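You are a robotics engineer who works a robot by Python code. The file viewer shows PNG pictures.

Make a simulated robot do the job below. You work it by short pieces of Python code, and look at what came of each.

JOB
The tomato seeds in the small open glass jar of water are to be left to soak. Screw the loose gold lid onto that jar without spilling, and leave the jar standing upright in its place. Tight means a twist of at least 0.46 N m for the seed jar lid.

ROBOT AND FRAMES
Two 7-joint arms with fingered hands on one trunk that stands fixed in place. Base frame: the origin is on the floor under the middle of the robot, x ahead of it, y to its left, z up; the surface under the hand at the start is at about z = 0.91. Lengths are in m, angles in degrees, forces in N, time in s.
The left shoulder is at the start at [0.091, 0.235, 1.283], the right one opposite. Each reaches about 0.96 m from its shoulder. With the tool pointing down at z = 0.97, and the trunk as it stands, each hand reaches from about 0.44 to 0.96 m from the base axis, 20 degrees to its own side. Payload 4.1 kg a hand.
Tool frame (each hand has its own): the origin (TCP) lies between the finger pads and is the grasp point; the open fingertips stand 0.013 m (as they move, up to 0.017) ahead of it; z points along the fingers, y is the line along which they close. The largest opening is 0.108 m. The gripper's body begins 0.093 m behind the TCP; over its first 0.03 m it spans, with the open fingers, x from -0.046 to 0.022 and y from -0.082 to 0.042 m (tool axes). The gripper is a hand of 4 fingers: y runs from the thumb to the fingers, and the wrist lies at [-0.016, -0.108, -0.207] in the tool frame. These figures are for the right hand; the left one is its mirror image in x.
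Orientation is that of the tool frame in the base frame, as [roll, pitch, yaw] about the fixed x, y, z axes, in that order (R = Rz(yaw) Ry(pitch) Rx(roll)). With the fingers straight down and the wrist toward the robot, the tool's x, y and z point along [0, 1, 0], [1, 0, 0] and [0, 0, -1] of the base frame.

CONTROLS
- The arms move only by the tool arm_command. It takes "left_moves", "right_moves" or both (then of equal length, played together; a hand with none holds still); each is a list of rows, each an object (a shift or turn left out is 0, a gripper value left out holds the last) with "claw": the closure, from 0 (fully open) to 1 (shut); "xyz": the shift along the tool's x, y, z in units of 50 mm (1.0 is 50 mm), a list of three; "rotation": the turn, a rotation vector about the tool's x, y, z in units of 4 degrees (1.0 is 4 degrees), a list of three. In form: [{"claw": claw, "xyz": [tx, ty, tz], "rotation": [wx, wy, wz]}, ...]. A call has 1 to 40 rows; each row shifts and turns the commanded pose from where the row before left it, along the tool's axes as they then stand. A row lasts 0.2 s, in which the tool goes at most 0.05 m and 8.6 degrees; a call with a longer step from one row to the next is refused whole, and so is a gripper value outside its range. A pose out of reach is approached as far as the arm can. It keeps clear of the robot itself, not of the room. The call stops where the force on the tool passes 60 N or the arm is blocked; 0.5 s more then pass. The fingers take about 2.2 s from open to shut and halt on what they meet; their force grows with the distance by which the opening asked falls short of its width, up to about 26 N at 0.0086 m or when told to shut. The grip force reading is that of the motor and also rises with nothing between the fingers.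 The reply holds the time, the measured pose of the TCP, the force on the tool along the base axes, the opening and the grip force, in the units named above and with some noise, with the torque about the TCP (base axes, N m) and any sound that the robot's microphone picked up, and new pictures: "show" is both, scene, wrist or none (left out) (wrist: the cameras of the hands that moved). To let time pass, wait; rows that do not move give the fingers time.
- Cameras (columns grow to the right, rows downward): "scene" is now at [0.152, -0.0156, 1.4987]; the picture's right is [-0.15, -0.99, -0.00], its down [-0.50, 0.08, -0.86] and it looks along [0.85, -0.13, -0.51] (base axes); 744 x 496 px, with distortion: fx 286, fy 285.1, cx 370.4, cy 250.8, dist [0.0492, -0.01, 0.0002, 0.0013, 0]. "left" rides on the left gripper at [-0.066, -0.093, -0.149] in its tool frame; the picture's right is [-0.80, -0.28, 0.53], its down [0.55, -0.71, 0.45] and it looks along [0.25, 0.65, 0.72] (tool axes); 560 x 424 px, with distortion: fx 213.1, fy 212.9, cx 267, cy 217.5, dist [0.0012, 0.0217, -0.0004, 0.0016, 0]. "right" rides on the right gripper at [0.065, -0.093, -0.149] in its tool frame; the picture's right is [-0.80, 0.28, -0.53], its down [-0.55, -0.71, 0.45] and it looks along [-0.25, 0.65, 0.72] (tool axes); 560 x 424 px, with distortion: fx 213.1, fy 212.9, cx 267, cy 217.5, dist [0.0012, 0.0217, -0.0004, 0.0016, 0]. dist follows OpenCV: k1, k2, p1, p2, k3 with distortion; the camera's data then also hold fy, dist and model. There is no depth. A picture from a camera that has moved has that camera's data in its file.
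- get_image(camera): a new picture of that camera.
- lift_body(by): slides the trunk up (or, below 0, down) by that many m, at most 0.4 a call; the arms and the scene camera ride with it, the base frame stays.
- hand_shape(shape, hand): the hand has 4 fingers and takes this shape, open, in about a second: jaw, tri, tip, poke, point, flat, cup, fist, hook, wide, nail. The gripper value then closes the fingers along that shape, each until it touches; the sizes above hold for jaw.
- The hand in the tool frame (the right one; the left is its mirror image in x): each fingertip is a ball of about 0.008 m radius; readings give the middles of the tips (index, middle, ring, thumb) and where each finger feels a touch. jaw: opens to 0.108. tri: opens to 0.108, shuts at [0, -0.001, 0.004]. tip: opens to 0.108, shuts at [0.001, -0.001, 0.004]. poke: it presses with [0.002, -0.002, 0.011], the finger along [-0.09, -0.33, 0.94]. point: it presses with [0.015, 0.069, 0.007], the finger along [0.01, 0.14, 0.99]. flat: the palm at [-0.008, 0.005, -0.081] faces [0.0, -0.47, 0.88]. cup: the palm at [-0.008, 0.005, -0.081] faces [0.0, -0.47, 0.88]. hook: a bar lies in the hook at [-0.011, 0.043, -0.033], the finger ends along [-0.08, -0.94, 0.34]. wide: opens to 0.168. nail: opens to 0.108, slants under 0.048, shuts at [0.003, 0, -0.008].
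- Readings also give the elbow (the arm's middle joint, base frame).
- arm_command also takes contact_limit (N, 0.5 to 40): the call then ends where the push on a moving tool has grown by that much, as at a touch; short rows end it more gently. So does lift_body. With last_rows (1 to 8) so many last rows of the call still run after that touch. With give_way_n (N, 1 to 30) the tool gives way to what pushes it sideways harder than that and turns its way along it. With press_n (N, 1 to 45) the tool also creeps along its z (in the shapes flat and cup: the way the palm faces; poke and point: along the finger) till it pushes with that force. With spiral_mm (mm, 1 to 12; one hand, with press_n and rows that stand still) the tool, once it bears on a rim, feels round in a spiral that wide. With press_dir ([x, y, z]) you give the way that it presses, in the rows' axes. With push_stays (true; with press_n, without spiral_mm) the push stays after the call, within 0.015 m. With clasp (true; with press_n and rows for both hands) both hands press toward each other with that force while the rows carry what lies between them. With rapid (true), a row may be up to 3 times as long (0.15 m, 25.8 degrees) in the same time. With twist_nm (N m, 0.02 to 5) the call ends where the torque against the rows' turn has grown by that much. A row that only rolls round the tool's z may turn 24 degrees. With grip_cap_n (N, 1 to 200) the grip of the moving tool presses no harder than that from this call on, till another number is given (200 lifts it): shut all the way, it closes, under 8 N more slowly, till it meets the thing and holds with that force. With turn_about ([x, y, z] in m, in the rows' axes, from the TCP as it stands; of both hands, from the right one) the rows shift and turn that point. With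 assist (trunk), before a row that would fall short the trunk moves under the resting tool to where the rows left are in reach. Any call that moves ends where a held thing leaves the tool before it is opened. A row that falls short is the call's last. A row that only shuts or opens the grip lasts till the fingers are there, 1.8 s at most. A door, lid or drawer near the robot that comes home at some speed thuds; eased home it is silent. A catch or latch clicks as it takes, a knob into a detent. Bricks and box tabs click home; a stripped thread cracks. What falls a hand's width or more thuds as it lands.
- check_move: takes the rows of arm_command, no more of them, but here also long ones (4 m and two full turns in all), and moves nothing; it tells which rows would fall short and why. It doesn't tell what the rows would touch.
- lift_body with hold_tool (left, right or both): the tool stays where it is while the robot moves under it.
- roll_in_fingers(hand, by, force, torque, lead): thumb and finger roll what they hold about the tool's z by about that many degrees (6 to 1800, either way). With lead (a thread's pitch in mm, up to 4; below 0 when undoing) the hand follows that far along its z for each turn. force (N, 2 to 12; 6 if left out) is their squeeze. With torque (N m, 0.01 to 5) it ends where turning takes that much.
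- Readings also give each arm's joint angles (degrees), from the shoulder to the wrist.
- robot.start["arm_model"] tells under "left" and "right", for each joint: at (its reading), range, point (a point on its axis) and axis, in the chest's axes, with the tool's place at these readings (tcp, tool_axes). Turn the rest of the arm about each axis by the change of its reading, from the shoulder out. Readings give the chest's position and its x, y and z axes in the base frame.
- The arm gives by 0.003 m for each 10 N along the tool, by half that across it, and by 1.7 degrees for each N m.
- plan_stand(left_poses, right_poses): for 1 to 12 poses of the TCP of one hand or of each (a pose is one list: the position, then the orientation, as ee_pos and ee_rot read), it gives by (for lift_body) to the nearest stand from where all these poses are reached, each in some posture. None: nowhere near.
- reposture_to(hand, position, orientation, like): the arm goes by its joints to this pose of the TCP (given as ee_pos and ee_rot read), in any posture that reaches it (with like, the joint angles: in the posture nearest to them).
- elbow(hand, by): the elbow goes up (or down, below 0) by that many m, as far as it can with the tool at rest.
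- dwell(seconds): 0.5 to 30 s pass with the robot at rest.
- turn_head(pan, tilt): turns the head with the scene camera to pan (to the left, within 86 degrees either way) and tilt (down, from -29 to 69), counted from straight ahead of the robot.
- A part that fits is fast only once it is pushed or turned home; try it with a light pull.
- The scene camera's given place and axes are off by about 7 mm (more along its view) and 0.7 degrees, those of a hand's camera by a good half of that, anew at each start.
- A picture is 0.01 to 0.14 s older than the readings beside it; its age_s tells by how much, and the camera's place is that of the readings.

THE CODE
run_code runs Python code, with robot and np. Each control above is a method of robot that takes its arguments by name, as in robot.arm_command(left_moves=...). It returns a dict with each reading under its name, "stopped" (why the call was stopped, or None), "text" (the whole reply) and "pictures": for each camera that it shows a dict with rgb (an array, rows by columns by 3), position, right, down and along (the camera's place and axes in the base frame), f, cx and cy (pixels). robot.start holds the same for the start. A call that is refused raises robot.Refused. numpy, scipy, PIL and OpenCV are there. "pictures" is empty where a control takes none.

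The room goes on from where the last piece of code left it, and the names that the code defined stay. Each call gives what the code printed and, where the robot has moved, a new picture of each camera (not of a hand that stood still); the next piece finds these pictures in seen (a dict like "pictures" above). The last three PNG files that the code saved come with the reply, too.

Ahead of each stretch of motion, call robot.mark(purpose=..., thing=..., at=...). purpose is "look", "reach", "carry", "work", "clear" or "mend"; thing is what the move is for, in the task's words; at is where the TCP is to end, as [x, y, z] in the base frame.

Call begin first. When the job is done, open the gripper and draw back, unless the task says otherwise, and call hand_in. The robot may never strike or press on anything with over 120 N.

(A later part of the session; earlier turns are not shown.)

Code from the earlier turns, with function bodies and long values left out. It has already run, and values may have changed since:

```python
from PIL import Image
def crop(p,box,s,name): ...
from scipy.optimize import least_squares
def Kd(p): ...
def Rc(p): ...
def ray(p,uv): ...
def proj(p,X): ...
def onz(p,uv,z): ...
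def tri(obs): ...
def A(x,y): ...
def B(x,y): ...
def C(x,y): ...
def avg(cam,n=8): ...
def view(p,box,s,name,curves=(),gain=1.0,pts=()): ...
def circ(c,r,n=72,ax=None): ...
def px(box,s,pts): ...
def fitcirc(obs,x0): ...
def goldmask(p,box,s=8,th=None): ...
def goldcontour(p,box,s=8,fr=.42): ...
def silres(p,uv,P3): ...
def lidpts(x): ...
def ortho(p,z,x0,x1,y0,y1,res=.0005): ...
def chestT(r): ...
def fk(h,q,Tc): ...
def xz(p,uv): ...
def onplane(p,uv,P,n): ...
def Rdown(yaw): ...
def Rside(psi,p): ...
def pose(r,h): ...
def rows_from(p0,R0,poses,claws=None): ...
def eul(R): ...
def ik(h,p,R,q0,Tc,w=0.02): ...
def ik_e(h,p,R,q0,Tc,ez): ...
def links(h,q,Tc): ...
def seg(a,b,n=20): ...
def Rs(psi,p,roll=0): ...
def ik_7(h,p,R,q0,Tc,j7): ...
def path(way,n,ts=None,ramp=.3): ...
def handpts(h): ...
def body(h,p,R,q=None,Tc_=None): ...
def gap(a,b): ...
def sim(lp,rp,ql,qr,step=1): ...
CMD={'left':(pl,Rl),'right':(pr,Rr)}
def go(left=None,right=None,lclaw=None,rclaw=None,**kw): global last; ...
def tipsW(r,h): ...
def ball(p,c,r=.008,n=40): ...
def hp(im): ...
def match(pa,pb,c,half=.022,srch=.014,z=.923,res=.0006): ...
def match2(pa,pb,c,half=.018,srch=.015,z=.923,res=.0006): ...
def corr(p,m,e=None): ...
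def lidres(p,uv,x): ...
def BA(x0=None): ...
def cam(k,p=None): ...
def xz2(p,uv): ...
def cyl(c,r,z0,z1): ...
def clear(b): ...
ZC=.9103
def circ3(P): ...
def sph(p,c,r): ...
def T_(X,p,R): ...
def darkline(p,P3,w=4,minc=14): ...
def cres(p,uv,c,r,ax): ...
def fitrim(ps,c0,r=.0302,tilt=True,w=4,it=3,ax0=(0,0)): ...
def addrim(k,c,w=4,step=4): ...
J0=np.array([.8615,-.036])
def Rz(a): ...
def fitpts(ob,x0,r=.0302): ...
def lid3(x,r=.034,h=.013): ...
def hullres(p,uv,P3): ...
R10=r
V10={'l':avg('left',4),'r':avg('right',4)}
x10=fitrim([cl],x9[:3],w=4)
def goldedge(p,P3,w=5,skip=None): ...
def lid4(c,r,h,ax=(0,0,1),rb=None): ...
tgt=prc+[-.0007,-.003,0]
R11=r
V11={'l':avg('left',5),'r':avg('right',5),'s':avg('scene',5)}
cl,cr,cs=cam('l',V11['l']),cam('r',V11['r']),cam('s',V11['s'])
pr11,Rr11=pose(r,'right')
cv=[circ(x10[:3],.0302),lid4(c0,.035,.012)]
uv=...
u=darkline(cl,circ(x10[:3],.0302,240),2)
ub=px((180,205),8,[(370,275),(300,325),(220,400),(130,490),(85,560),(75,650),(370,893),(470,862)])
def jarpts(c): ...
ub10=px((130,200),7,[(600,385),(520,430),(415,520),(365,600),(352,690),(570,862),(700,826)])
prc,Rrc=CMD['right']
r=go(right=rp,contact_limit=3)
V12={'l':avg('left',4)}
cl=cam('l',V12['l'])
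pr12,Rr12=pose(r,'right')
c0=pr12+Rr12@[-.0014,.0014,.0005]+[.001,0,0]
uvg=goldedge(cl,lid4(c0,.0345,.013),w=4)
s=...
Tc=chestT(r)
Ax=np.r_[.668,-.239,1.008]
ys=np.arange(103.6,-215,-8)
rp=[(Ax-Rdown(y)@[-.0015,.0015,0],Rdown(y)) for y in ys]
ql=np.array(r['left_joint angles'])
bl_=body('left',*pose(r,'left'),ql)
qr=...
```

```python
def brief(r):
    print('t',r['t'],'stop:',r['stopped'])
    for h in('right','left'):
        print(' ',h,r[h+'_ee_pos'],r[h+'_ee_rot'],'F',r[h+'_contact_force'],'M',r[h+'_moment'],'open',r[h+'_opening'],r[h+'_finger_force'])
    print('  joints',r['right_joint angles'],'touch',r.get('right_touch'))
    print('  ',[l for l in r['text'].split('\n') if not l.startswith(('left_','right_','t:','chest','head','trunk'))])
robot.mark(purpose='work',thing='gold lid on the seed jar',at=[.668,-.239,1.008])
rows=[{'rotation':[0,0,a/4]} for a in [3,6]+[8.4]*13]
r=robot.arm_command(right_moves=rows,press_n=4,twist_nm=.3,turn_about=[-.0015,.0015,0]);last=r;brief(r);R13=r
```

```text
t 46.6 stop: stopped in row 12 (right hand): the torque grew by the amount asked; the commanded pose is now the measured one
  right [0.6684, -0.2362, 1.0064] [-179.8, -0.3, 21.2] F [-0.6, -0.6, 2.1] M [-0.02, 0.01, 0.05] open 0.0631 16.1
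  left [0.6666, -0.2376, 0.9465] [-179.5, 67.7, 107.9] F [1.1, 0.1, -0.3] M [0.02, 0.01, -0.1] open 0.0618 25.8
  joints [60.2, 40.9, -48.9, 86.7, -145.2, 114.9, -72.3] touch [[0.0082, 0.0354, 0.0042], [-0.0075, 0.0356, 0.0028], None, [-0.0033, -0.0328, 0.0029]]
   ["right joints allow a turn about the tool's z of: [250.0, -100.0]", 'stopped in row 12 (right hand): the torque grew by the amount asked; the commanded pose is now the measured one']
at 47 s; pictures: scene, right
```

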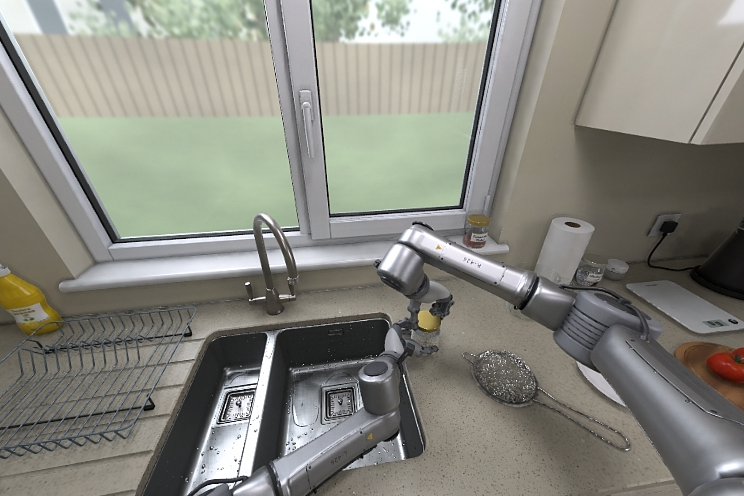

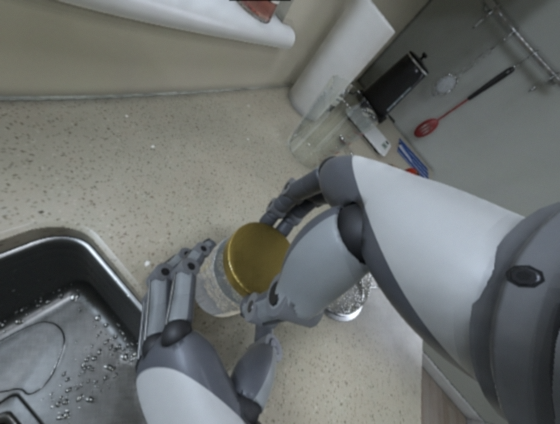

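```python
V13={'l':avg('left',5),'r':avg('right',4),'s':avg('scene',4)}
cl,cr,cs=cam('l',V13['l']),cam('r',V13['r']),cam('s',V13['s'])
print(R13['text'])
pr13,Rr13=pose(R13,'right')
c0=pr13+Rr13@[-.0014,.0014,.0005]
uvg=goldedge(cl,lid4(c0+[0,-.002,0],.0345,.013),w=4)
s=least_squares(lambda x:hullres(cl,uvg,lid4(x[:3],.0342,.0133,[x[3],x[4],1])),np.r_[c0,0,0],x_scale=[.001]*3+[.01]*2,loss='cauchy',f_scale=.4);print(s.x[:3],np.degrees(s.x[3:]),c0)
view(cl,(160,110,400,340),5,'a.png',gain=1.7,curves=[lid4(s.x[:3],.0342,.0133,[*s.x[3:],1])])
view(cr,(130,190,330,400),5,'b.png',gain=1.4)
view(cs,(380,280,470,370),11,'c.png',gain=1.4)
```

```text
t: 46.6
left_ee_pos: [0.6666, -0.2376, 0.9465]
left_ee_rot: [-179.5, 67.7, 107.9]
left_contact_force: [1.1, 0.1, -0.3]
left_moment: [0.02, 0.01, -0.1]
left_opening: 0.0618
left_finger_force: 25.8
left_shape: jaw
left_fingertips: [[-0.0089, 0.0417, 0.0045], [0.0094, 0.0433, 0.0051], [0.0267, 0.0418, -0.0001], [0.0043, -0.04, 0.0034]]
left_touch: [[-0.0088, 0.0374, 0.0024], [0.0095, 0.0386, 0.0055], [0.0274, 0.0364, 0.0003], [0.0043, -0.0349, 0.0023]]
left_joint angles: [37.1, 1.8, -60.8, 69.1, -32.3, -32.0, 147.7]
left_elbow: [0.3138, 0.1972, 1.0118]
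right_ee_pos: [0.6684, -0.2362, 1.0064]
right_ee_rot: [-179.8, -0.3, 21.2]
right_contact_force: [-0.6, -0.6, 2.1]
right_moment: [-0.02, 0.01, 0.05]
right_opening: 0.0631
right_finger_force: 16.1
right_shape: tri
right_fingertips: [[0.0087, 0.0402, 0.0037], [-0.0103, 0.041, 0.0027], [-0.0284, -0.005, -0.0709], [-0.0042, -0.0391, 0.0029]]
right_touch: [[0.0082, 0.0354, 0.0042], [-0.0075, 0.0356, 0.0028], -, [-0.0033, -0.0328, 0.0029]]
right_joint angles: [60.2, 40.9, -48.9, 86.7, -145.2, 114.9, -72.3]
right_elbow: [0.4106, -0.4118, 1.2066]
right joints allow a turn about the tool's z of: [250.0, -100.0]
trunk travel left (down, up): [-0.817, 0.123]
chest position: [0.0069, -0.0017, 1.3102]
chest axes: [[1.0, 0.0001, -0.0043], [-0.0001, 1.0, 0.0013], [0.0043, -0.0013, 1.0]]
head pan, tilt: [-8.6, 30.4]
stopped in row 12 (right hand): the torque grew by the amount asked; the commanded pose is now the measured one
[ 0.6692 -0.2428  1.0059] [ 0.0206 -0.3445] [ 0.6676 -0.238   1.0059]
at 47 s; pictures: a.png, b.png, c.png
```

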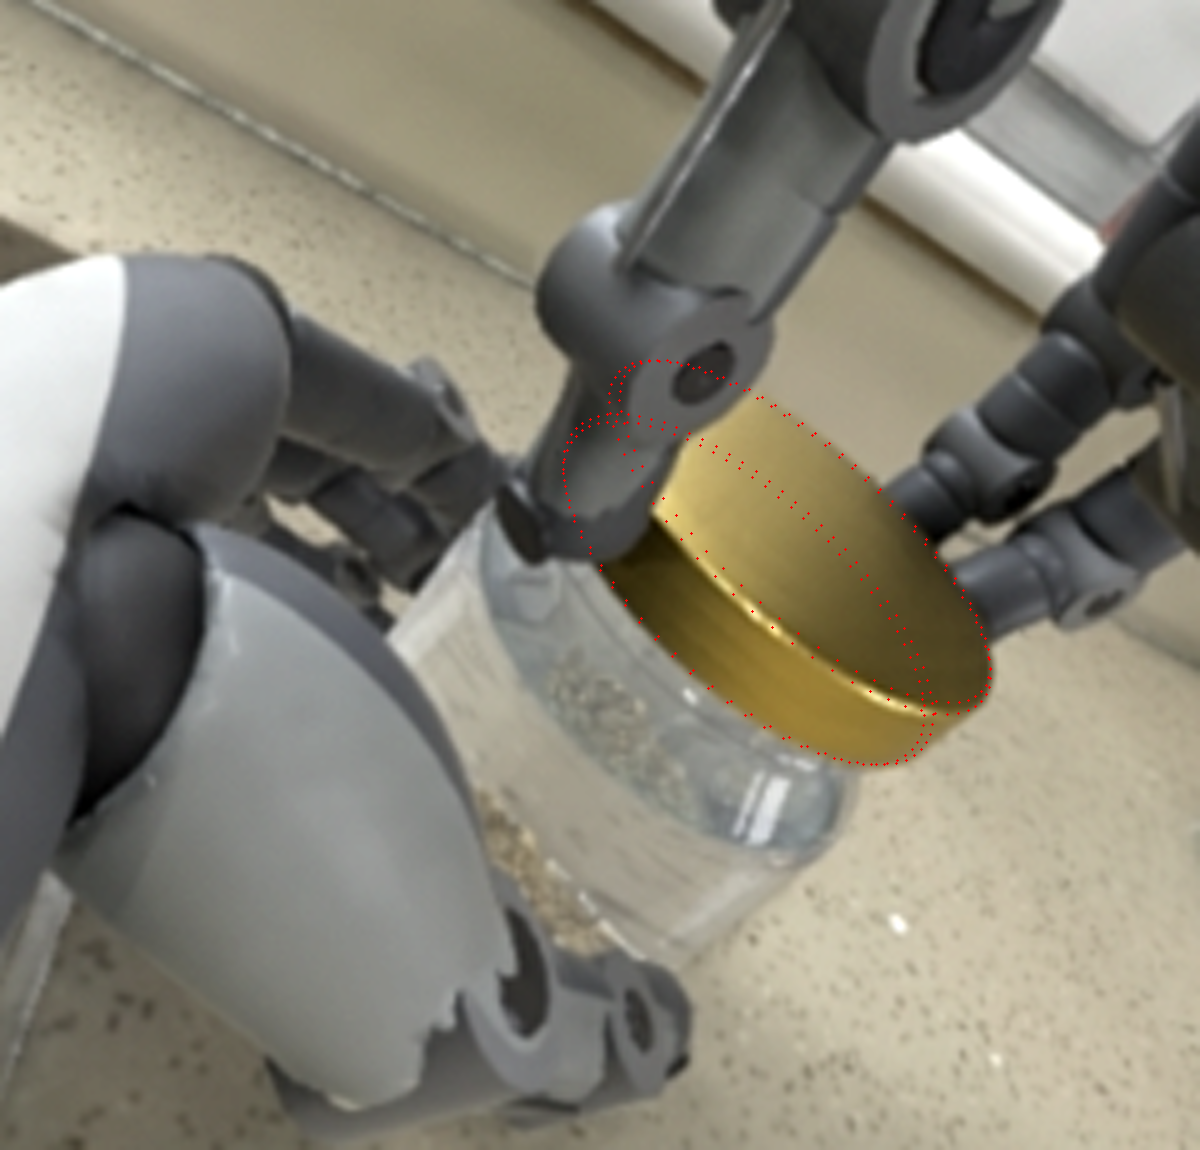

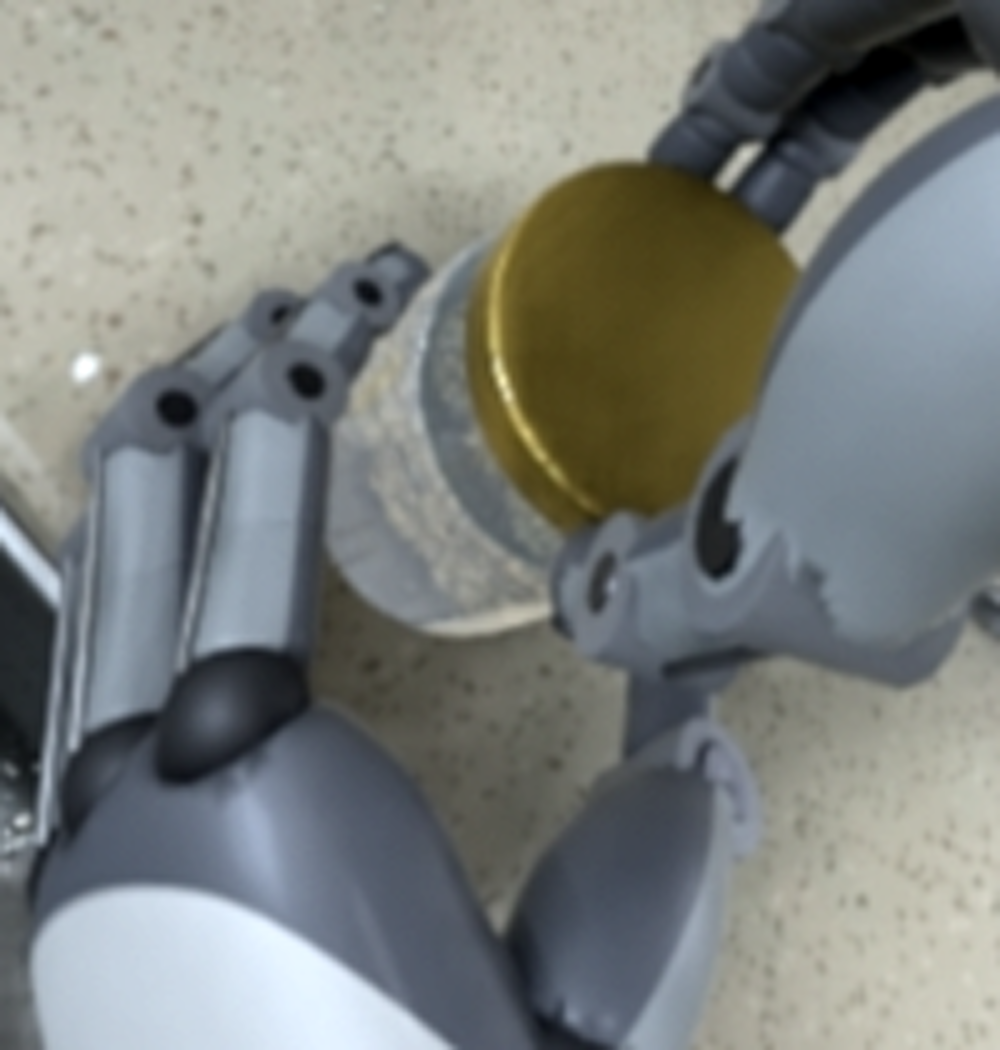

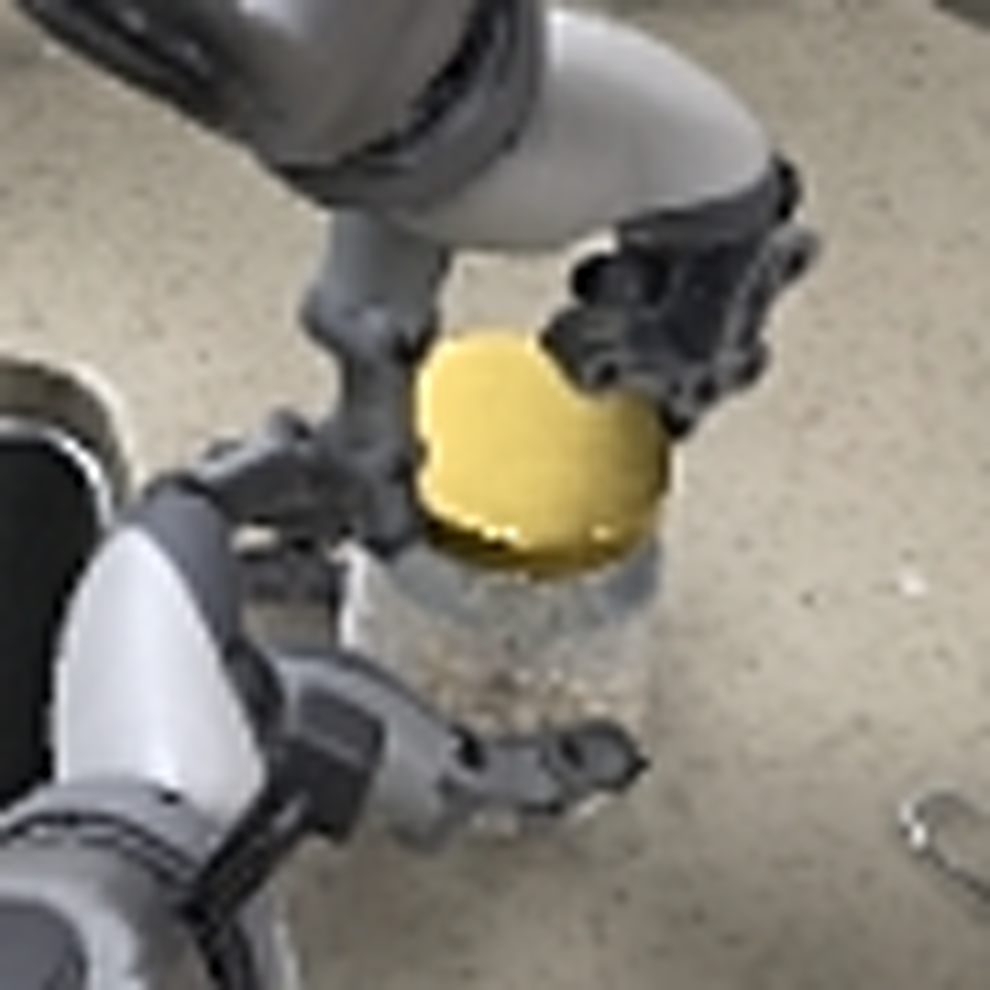

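```python
rows=[{'claw':1}]+[{'rotation':[0,0,1.5/4]} for _ in range(24)]
r=robot.arm_command(right_moves=rows,press_n=4,twist_nm=.55,grip_cap_n=26,turn_about=[-.0015,.0015,0]);last=r;brief(r);R14=r
V14={'l':avg('left',5),'r':avg('right',4)}
cl,cr=cam('l',V14['l']),cam('r',V14['r'])
Image.fromarray(np.hstack([view(cam('l',V['l']),(220,160,380,340),5,None,gain=1.7) for V in (V13,V14)])).save('a.png')
Image.fromarray(np.hstack([view(cam('r',V['r']),(150,200,310,340),5,None,gain=1.5) for V in (V13,V14)])).save('b.png')
```

```text
t 50.7 stop: stopped in row 13 (right hand): the torque grew by the amount asked; the commanded pose is now the measured one
  right [0.6688, -0.2358, 1.0063] [-179.7, -0.2, 7.9] F [-1.0, 0.6, 1.3] M [0.0, -0.06, 0.32] open 0.0583 25.7
  left [0.6668, -0.2369, 0.9454] [-179.6, 67.7, 106.3] F [0.8, 0.7, 1.3] M [0.05, 0.01, -0.36] open 0.0623 25.8
  joints [66.6, 40.6, -58.1, 79.3, -135.1, 115.5, -57.7] touch [[0.0088, 0.0352, 0.0038], [-0.0078, 0.0364, 0.0034], None, [-0.0029, -0.033, 0.0034]]
   ["right joints allow a turn about the tool's z of: [230.0, -110.0]", 'stopped in row 13 (right hand): the torque grew by the amount asked; the commanded pose is now the measured one']
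at 51 s; pictures: scene, right, a.png, b.png
```

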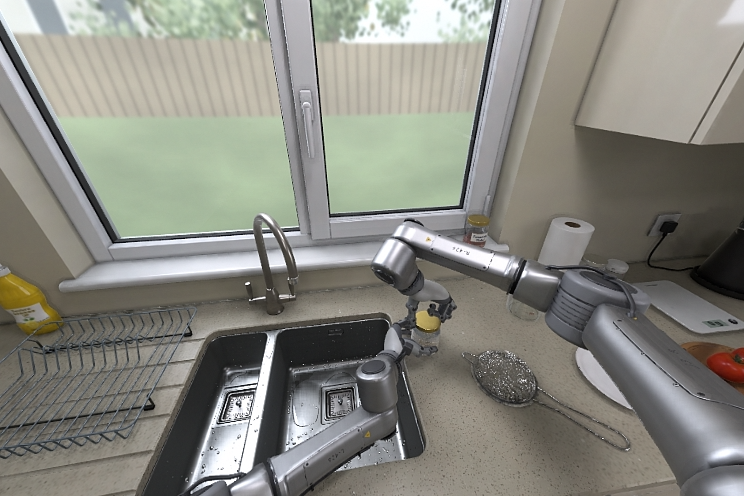

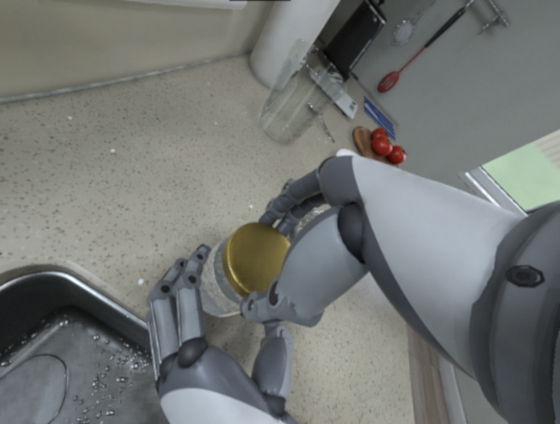

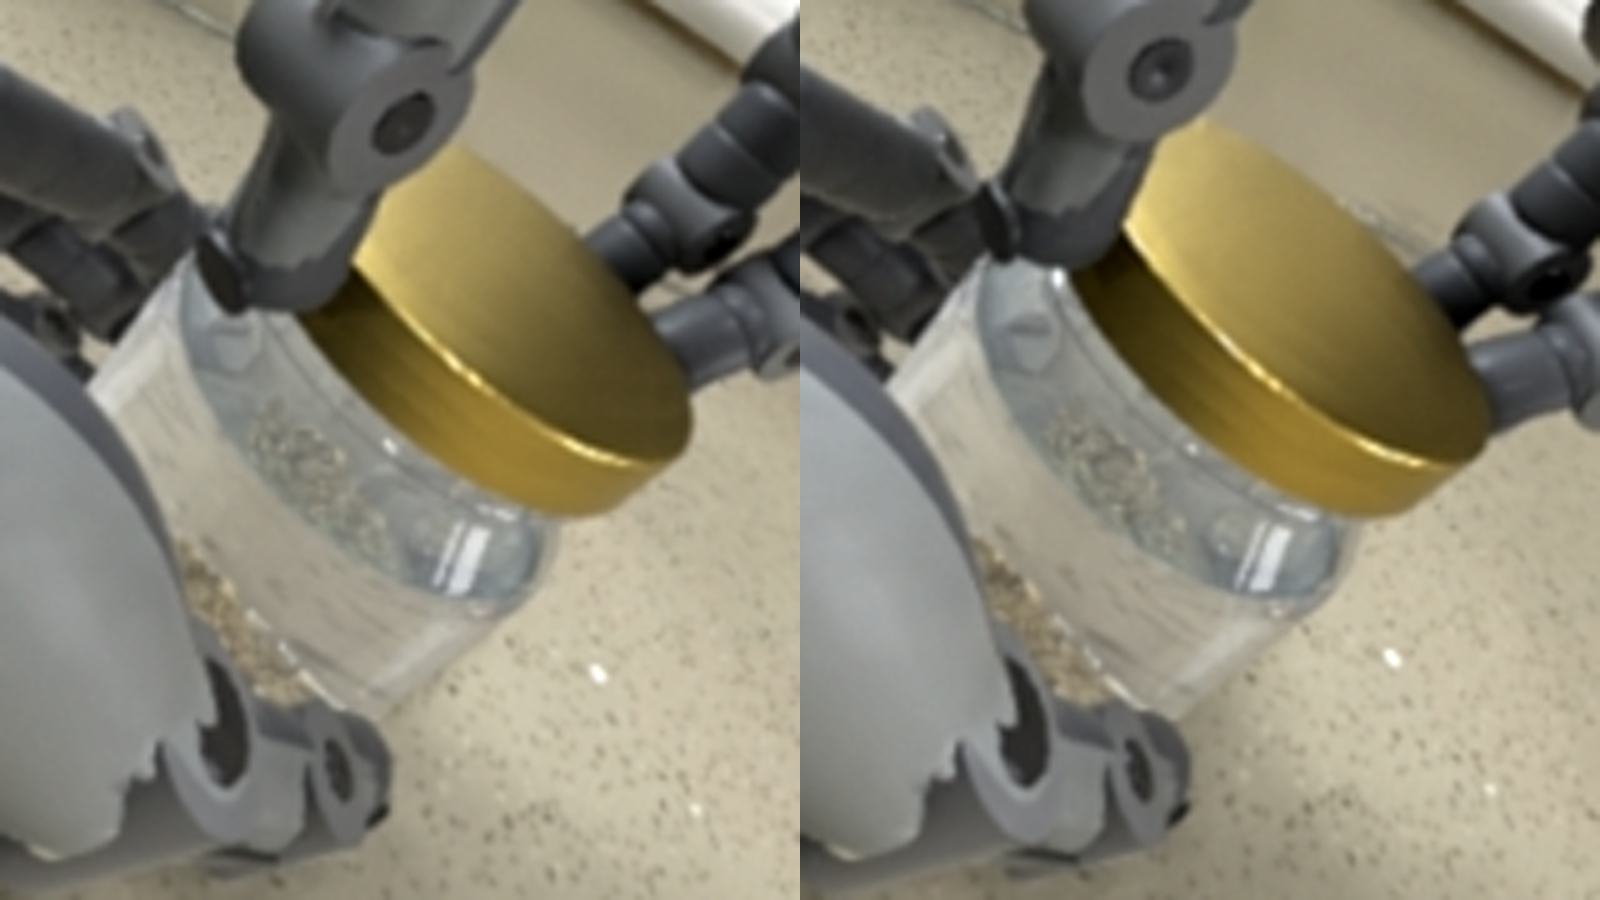

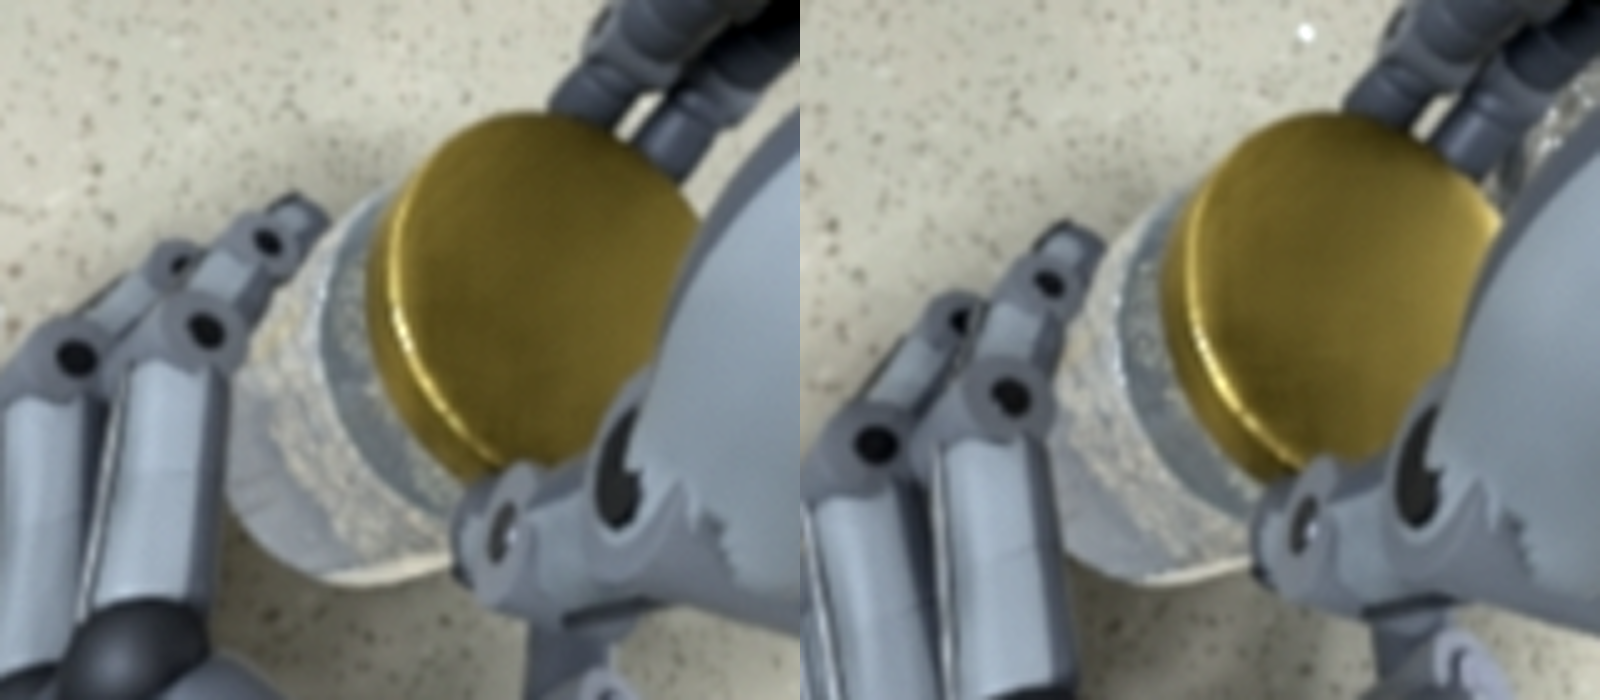

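```python
rows=[{'rotation':[0,0,1/4]} for _ in range(3)]+[{} for _ in range(2)]
r=robot.arm_command(right_moves=rows,turn_about=[-.0015,.0015,0]);last=r;brief(r);R15=r
V15={'l':avg('left',6),'r':avg('right',4)}
for nm,VV in(('13',V13),('14',V14),('15',V15)):
    cl=cam('l',VV['l']);c0=np.array([.669,-.242,1.006])
    uvg=goldedge(cl,lid4(c0,.0342,.0133),w=4)
    for r_ in (.034,.0345):
        s=least_squares(lambda x:hullres(cl,uvg,lid4(x[:3],r_,x[5],[x[3],x[4],1])),np.r_[c0,0,0,.0133],x_scale=[.001]*3+[.01]*2+[.001],loss='cauchy',f_scale=.3);print(nm,r_,s.x[:3],np.degrees(s.x[3:5]).round(2),s.x[5].round(4),np.median(abs(s.fun)).round(2))
Image.fromarray(np.hstack([view(cam('l',VV['l']),(220,160,380,340),5,None,gain=1.7) for VV in (V10,V15)])).save('a.png')
```

```text
t 52.2 stop: None
  right [0.6685, -0.2359, 1.0064] [-179.6, 0.0, 5.3] F [-1.3, -0.6, 1.7] M [-0.04, -0.03, 0.69] open 0.0583 25.8
  left [0.6667, -0.237, 0.9452] [-179.6, 67.6, 105.9] F [0.8, 0.6, 1.5] M [0.05, 0.06, -0.68] open 0.0616 26.0
  joints [69.2, 41.1, -62.4, 77.6, -130.6, 114.2, -54.0] touch [[0.0087, 0.0352, 0.0039], [-0.0081, 0.0361, 0.002], None, [-0.0036, -0.0339, 0.0025]]
   ["right joints allow a turn about the tool's z of: [230.0, -110.0]"]
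13 0.034 [ 0.6687 -0.2424  1.0066] [ 0.78 -0.86] 0.0141 0.12
13 0.0345 [ 0.6704 -0.2436  1.0058] [ 0.76 -0.85] 0.0143 0.12
14 0.034 [ 0.6683 -0.2407  1.0057] [ 1.   -1.09] 0.0142 0.11
14 0.0345 [ 0.6701 -0.242   1.0048] [ 0.99 -1.08] 0.0144 0.11
15 0.034 [ 0.6676 -0.2415  1.0058] [ 0.86 -0.94] 0.0139 0.12
15 0.0345 [ 0.6694 -0.2428  1.005 ] [ 0.85 -0.94] 0.0141 0.12
at 52 s; pictures: scene, a.png
```

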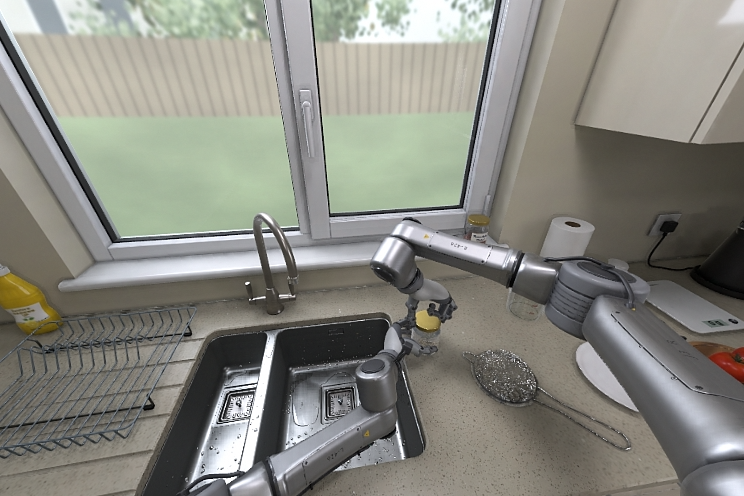

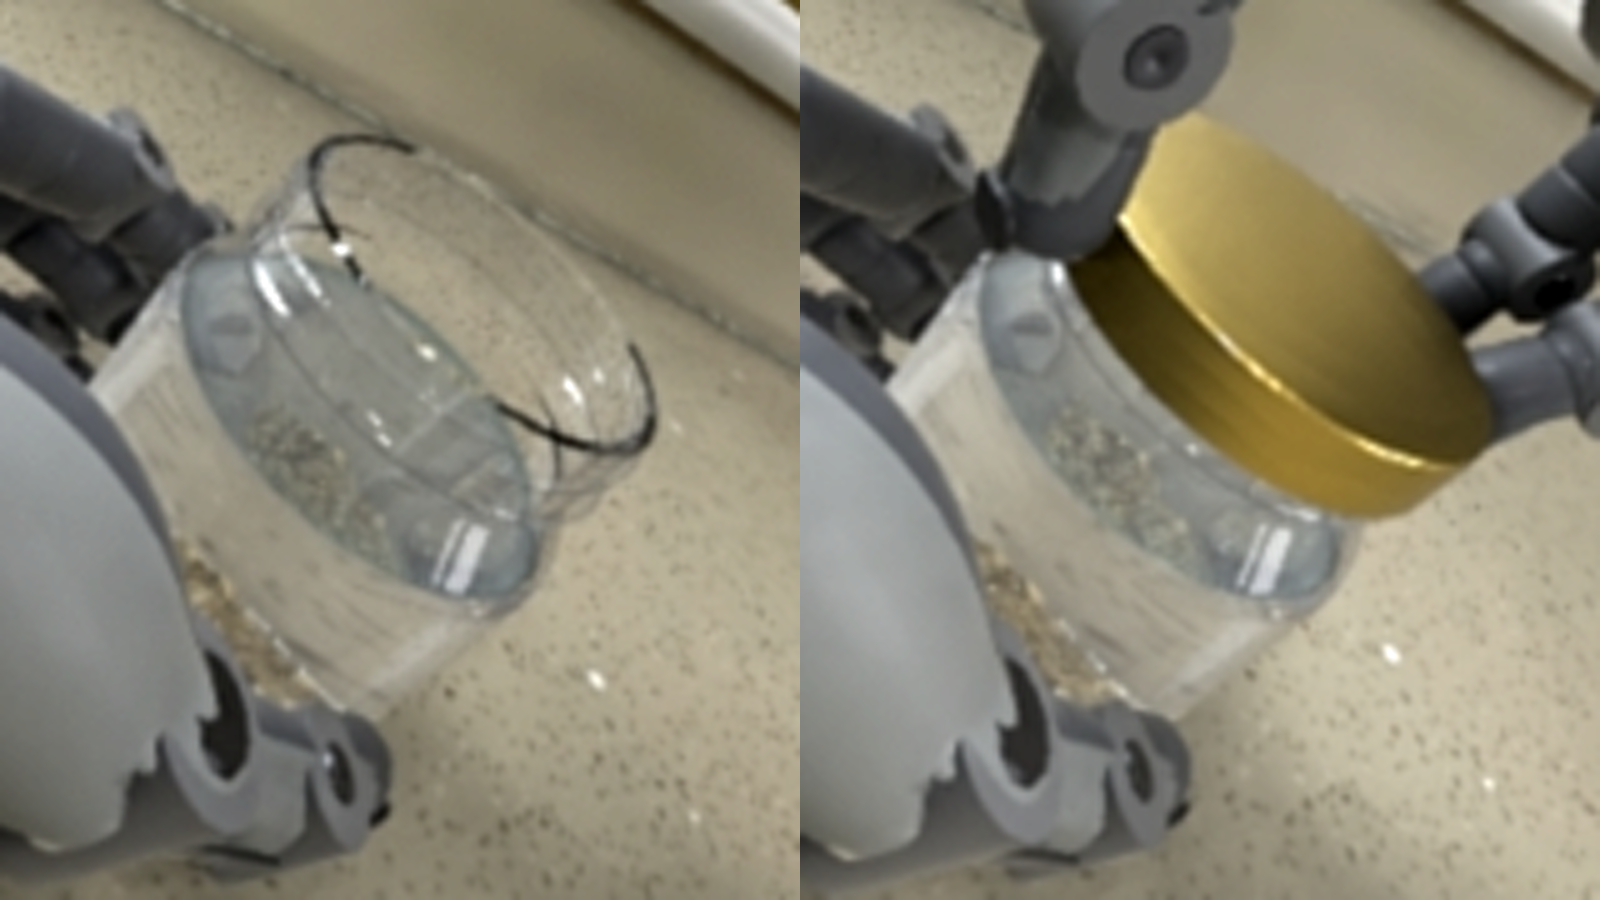

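```python
rows=[{'rotation':[0,0,-1/4],'xyz':[0,0,-.0008/.05]} for _ in range(3)]+[{'xyz':[0,0,-.0008/.05]}]+[{},{}]
r=robot.arm_command(right_moves=rows,turn_about=[-.0015,.0015,0]);last=r;brief(r);R16=r
print(r.get('right_mean force'),r.get('left_mean force'))
```

```text
t 53.9 stop: None
  right [0.6681, -0.2376, 1.0083] [-179.5, -0.1, 7.9] F [-1.6, 0.7, -5.4] M [0.0, -0.01, 0.45] open 0.0573 26.1
  left [0.6669, -0.2374, 0.9454] [-179.6, 67.7, 106.1] F [0.0, -0.5, 3.2] M [0.03, -0.01, -0.38] open 0.0614 25.8
  joints [73.1, 42.8, -69.6, 78.3, -125.1, 109.5, -52.8] touch [[0.0089, 0.0353, 0.0041], [-0.008, 0.0344, 0.0035], None, [-0.0028, -0.0338, 0.0043]]
   ["right joints allow a turn about the tool's z of: [230.0, -110.0]"]
[-0.51, 0.88, -5.09] [0.33, -0.9, 2.94]
at 54 s; pictures: scene
```

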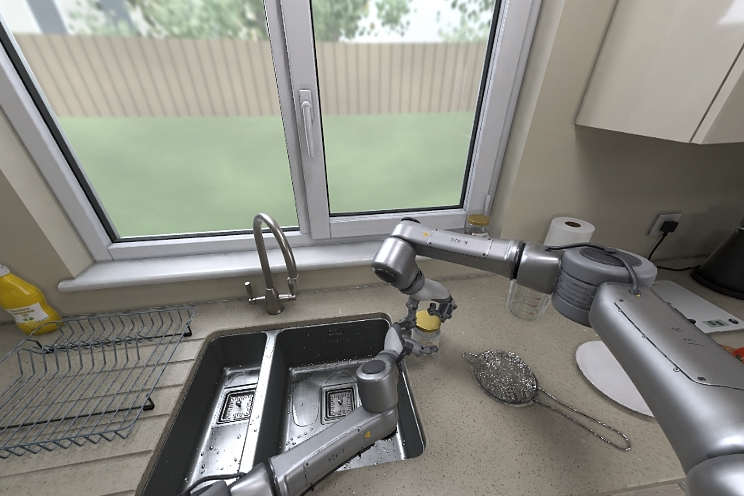

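```python
CMD['right']=pose(R16,'right');prc,Rrc=CMD['right']
endR=(np.array([.58,-.33,1.15]),Rdown(70))
rp=[CMD['right']]+path([CMD['right'],(prc+[0,0,.03],Rdown(9)),(prc+[-.015,-.015,.075],Rdown(22)),endR],14)
cl_=[.26,.26,.26,.26,.24,.2,.15,.1,.05]+[0]*6
print(np.array([p for p,_ in rp])[:7],max(np.linalg.norm(q['rotation'])*4 for q in rows_from(*CMD['right'],rp)))
print(robot.check_move(right_moves=rows_from(*CMD['right'],rp,cl_))['text'])
robot.mark(purpose='clear',thing='gold lid on the seed jar',at=endR[0].tolist())
r=go(right=rp,rclaw=cl_,grip_cap_n=200);R17=r
V17={'l':avg('left',5),'r':avg('right',4)}
def fitlid(ps,c0,ax0=(0,0),w=5,r_=.0343,h=.0138):
    x=np.r_[c0,ax0]
    for k in range(2):
        ob=[(p,goldedge(p,lid4(x[:3],r_,h,[*x[3:],1]),w=w if k==0 else 3)) for p in ps]
        s=least_squares(lambda x:np.concatenate([hullres(p,u,lid4(x[:3],r_,h,[x[3],x[4],1])) for p,u in ob]),x,x_scale=[.001]*3+[.01]*2,loss='cauchy',f_scale=.4);x=s.x
    print('lid',x[:3],np.degrees(np.arctan(x[3:])).round(2),[len(u) for _,u in ob],np.median(abs(s.fun)).round(2));return x
cl=cam('l',V17['l']);x17=fitlid([cl],[.668,-.241,1.0055])
view(cl,(220,160,380,340),6,'a.png',gain=1.7,curves=[lid4(x17[:3],.0343,.0138,[*x17[3:],1])])
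```

```text
[[ 0.6681 -0.2376  1.0083]
 [ 0.6682 -0.2375  1.0142]
 [ 0.6684 -0.2373  1.0306]
 [ 0.6666 -0.2391  1.0514]
 [ 0.661  -0.2446  1.0694]
 [ 0.6531 -0.2526  1.0833]
 [ 0.6443 -0.2616  1.0952]] 6.576195565835829
every row is in reach
right fingertips at the last pose, as now bent (base frame): [[0.619, -0.333, 1.148], [0.613, -0.35, 1.149], [0.564, -0.351, 1.222], [0.541, -0.317, 1.148]]
t: 59.0
left_ee_pos: [0.6672, -0.2368, 0.9454]
left_ee_rot: [-179.9, 67.6, 106.6]
left_contact_force: [0.2, -0.8, 3.1]
left_moment: [0.05, -0.01, 0.0]
left_opening: 0.0611
left_finger_force: 26.0
left_shape: jaw
left_fingertips: [[-0.0094, 0.0412, 0.0038], [0.0096, 0.0428, 0.004], [0.0263, 0.0418, 0.0009], [0.0043, -0.04, 0.0034]]
left_touch: [[-0.0076, 0.0377, 0.0015], [0.0087, 0.0379, 0.005], [0.0275, 0.0368, 0.0005], [0.004, -0.0354, 0.0019]]
left_joint angles: [37.5, 2.3, -61.1, 69.5, -31.1, -31.4, 147.1]
left_elbow: [0.315, 0.2016, 1.0135]
right_ee_pos: [0.5779, -0.3278, 1.152]
right_ee_rot: [179.6, 0.3, 69.4]
right_contact_force: [-0.1, 0.5, 0.0]
right_moment: [-0.01, 0.01, 0.0]
right_opening: 0.1048
right_finger_force: 0.0
right_shape: tri
right_fingertips: [[0.0093, 0.059, 0.0033], [-0.0085, 0.0618, 0.0044], [-0.0274, -0.0082, -0.0601], [-0.0078, -0.0606, 0.0019]]
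right_joint angles: [85.8, 84.3, -78.3, 116.0, -113.4, 73.8, -103.3]
right_elbow: [0.2686, -0.5608, 1.4216]
right joints allow a turn about the tool's z of: [300.0, -40.0]
trunk travel left (down, up): [-0.817, 0.123]
chest position: [0.0042, -0.0035, 1.3092]
chest axes: [[1.0, 0.0, -0.0036], [0.0, 1.0, 0.0018], [0.0036, -0.0018, 1.0]]
head pan, tilt: [-8.6, 30.4]
lid [ 0.6691 -0.2403  1.006 ] [ 0.92 -0.98] [83] 0.2
at 59 s; pictures: scene, right, a.png
```

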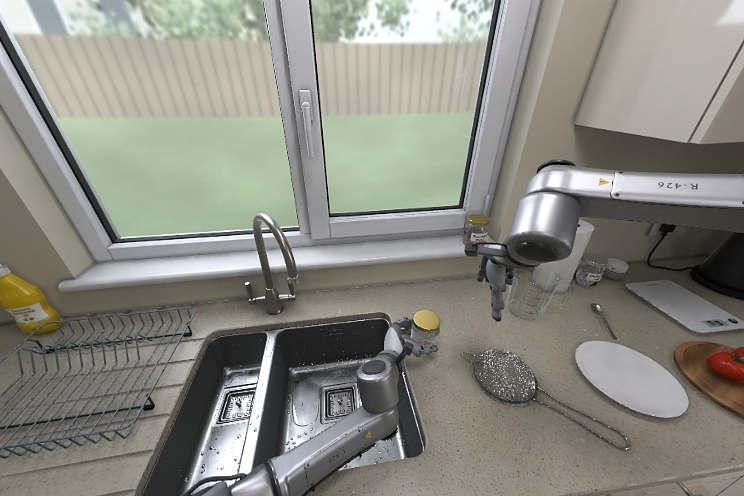

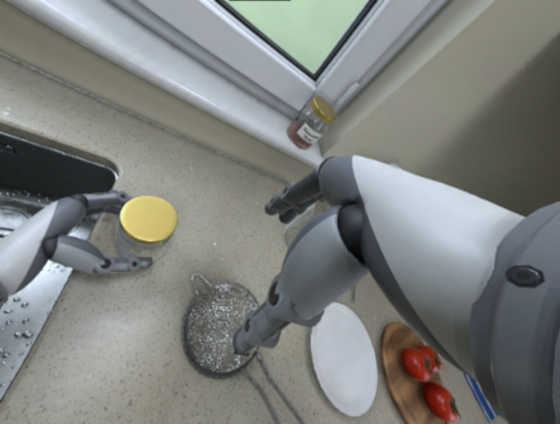

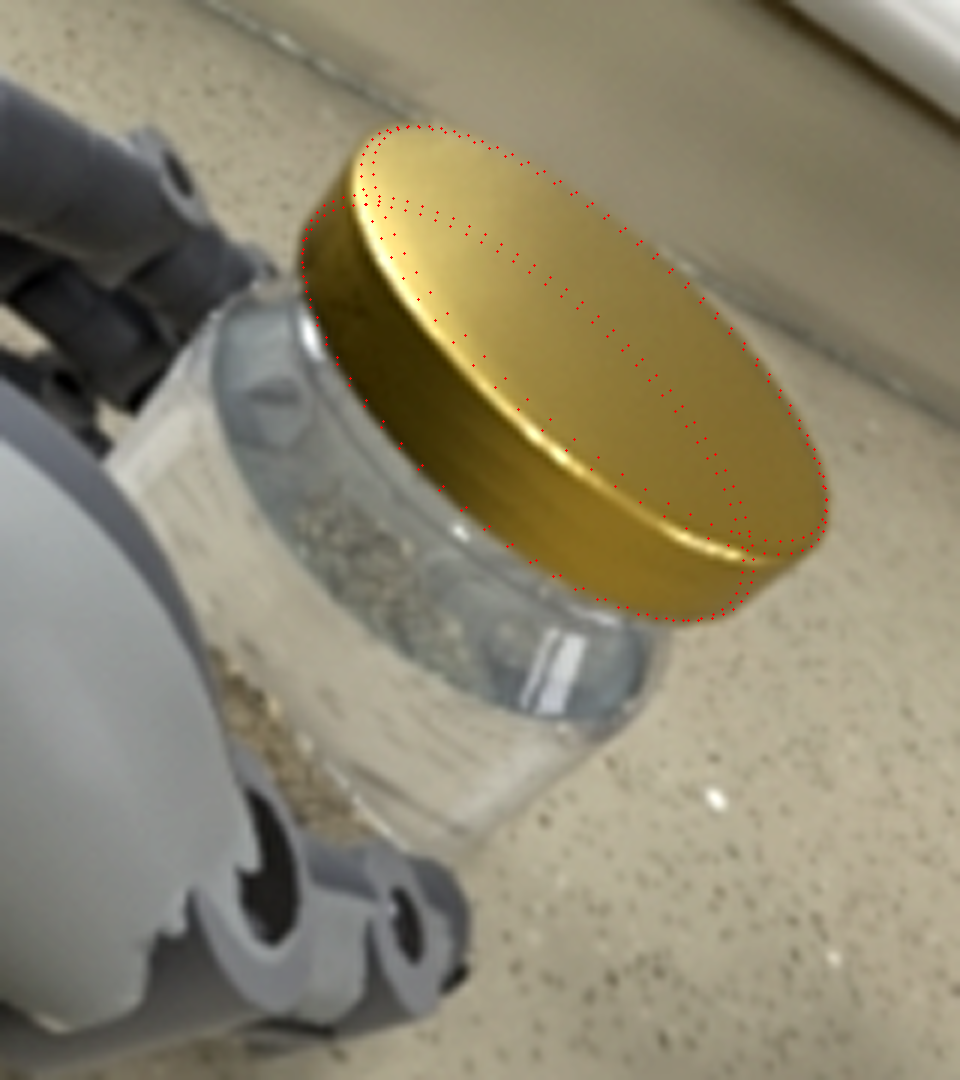

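```python
fitlid([cam('r',V17['r'])],[.668,-.239,1.0055],w=4)
CMD['left']=pose(R17,'left');pa,Ra=CMD['left']
Wj=np.array([.6682,-.2399]);turn=33
GB=np.r_[J0+(Rz(turn)@np.r_[pa[:2]-Wj,0])[:2],pa[2]]
s=np.linspace(0,1,21)[1:];u=s**3*(10-15*s+6*s*s)
lp=[(pa+(GB-pa)*a+[0,0,.024*np.sin(min(t/.25,1)*np.pi/2)**2-.012*(np.sin(max(0,(t-.7)/.3)*np.pi/2)**2)],Rz(turn*a)@Ra) for a,t in zip(u,s)]
print(robot.check_move(left_moves=rows_from(*CMD['left'],lp))['text'])
Tc=chestT(R17);sim(lp,[endR]*20,np.array(R17['left_joint angles']),np.array(R17['right_joint angles']),4)
robot.mark(purpose='carry',thing='closed seed jar',at=GB.tolist())
r=go(left=lp);R18=r
V18={'l':avg('left',4),'r':avg('right',4)}
pb,Rb=pose(r,'left');cl=cam('l',V18['l'])
x18=fitlid([cl],pb+Rb@Ra.T@(x17[:3]-pa),w=9);x18=fitlid([cl],x18[:3],x18[3:],w=5)
view(cl,(220,160,380,340),6,'a.png',gain=1.7,curves=[lid4(x18[:3],.0343,.0138,[*x18[3:],1])])
```

```text
lid [ 0.671  -0.2369  1.0034] [ 4.68 -1.69] [55] 0.17
every row is in reach
left fingertips at the last pose, as now bent (base frame): [[0.89, -0.007, 0.964], [0.885, -0.001, 0.947], [0.877, 0.004, 0.932], [0.833, -0.066, 0.953]]
0 L [ 0.238  0.187 -0.003] [ 38   2 -61  69 -31 -31 147] R [0.365 0.285 0.227] [  85   84  -79  114 -113   72 -105] gap 0.151 0.0
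4 L [0.212 0.164 0.019] [ 39   4 -60  72 -27 -35 146] R [0.365 0.285 0.227] [  85   84  -79  114 -113   72 -105] gap 0.157 0.0
8 L [0.164 0.112 0.019] [ 40   5 -55  68 -31 -38 149] R [0.365 0.285 0.227] [  85   84  -79  114 -113   72 -105] gap 0.203 0.0
12 L [0.106 0.058 0.019] [ 43   5 -49  59 -34 -39 155] R [0.365 0.285 0.227] [  85   84  -79  114 -113   72 -105] gap 0.254 0.0
16 L [0.056 0.041 0.013] [ 46   5 -47  49 -38 -39 162] R [0.365 0.285 0.227] [  85   84  -79  114 -113   72 -105] gap 0.282 0.0
19 L [0.051 0.043 0.007] [ 46   4 -47  47 -39 -38 164] R [0.365 0.285 0.227] [  85   84  -79  114 -113   72 -105] gap 0.287 0.0
t: 63.5
left_ee_pos: [0.8577, -0.0335, 0.9578]
left_ee_rot: [-179.7, 67.6, 140.0]
left_contact_force: [-0.5, 0.1, -3.8]
left_moment: [0.03, -0.01, -0.01]
left_opening: 0.0608
left_finger_force: 26.1
left_shape: jaw
left_fingertips: [[-0.0099, 0.0408, 0.0039], [0.0081, 0.0423, 0.0044], [0.0263, 0.0418, 0.0009], [0.0043, -0.04, 0.0034]]
left_touch: [[-0.0088, 0.0382, 0.0022], [0.0086, 0.0378, 0.0052], [0.0258, 0.0365, 0.0019], [0.0038, -0.0353, 0.0022]]
left_joint angles: [45.0, 4.1, -45.8, 49.2, -39.6, -39.5, 162.3]
left_elbow: [0.3585, 0.2074, 1.0478]
right_ee_pos: [0.58, -0.3273, 1.1517]
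right_ee_rot: [179.7, 0.3, 69.3]
right_contact_force: [0.1, -0.6, 0.0]
right_moment: [0.01, -0.01, 0.02]
right_opening: 0.1048
right_finger_force: 0.1
right_shape: tri
right_fingertips: [[0.0093, 0.059, 0.0033], [-0.0085, 0.0618, 0.0044], [-0.0274, -0.0082, -0.0601], [-0.0078, -0.0606, 0.0019]]
right_joint angles: [85.7, 84.4, -78.3, 116.1, -113.4, 73.8, -103.2]
right_elbow: [0.2691, -0.5585, 1.4227]
left joints allow a turn about the tool's z of: [10.0, -130.0]
trunk travel left (down, up): [-0.817, 0.123]
chest position: [0.0064, -0.0018, 1.3115]
chest axes: [[1.0, 0.0, -0.0048], [0.0, 1.0, 0.0016], [0.0048, -0.0016, 1.0]]
head pan, tilt: [-8.6, 30.4]
lid [ 0.8575 -0.0333  1.0169] [-1.77  1.95] [85] 0.08
lid [ 0.8574 -0.0333  1.017 ] [-1.73  1.91] [86] 0.13
at 64 s; pictures: scene, left, a.png
```

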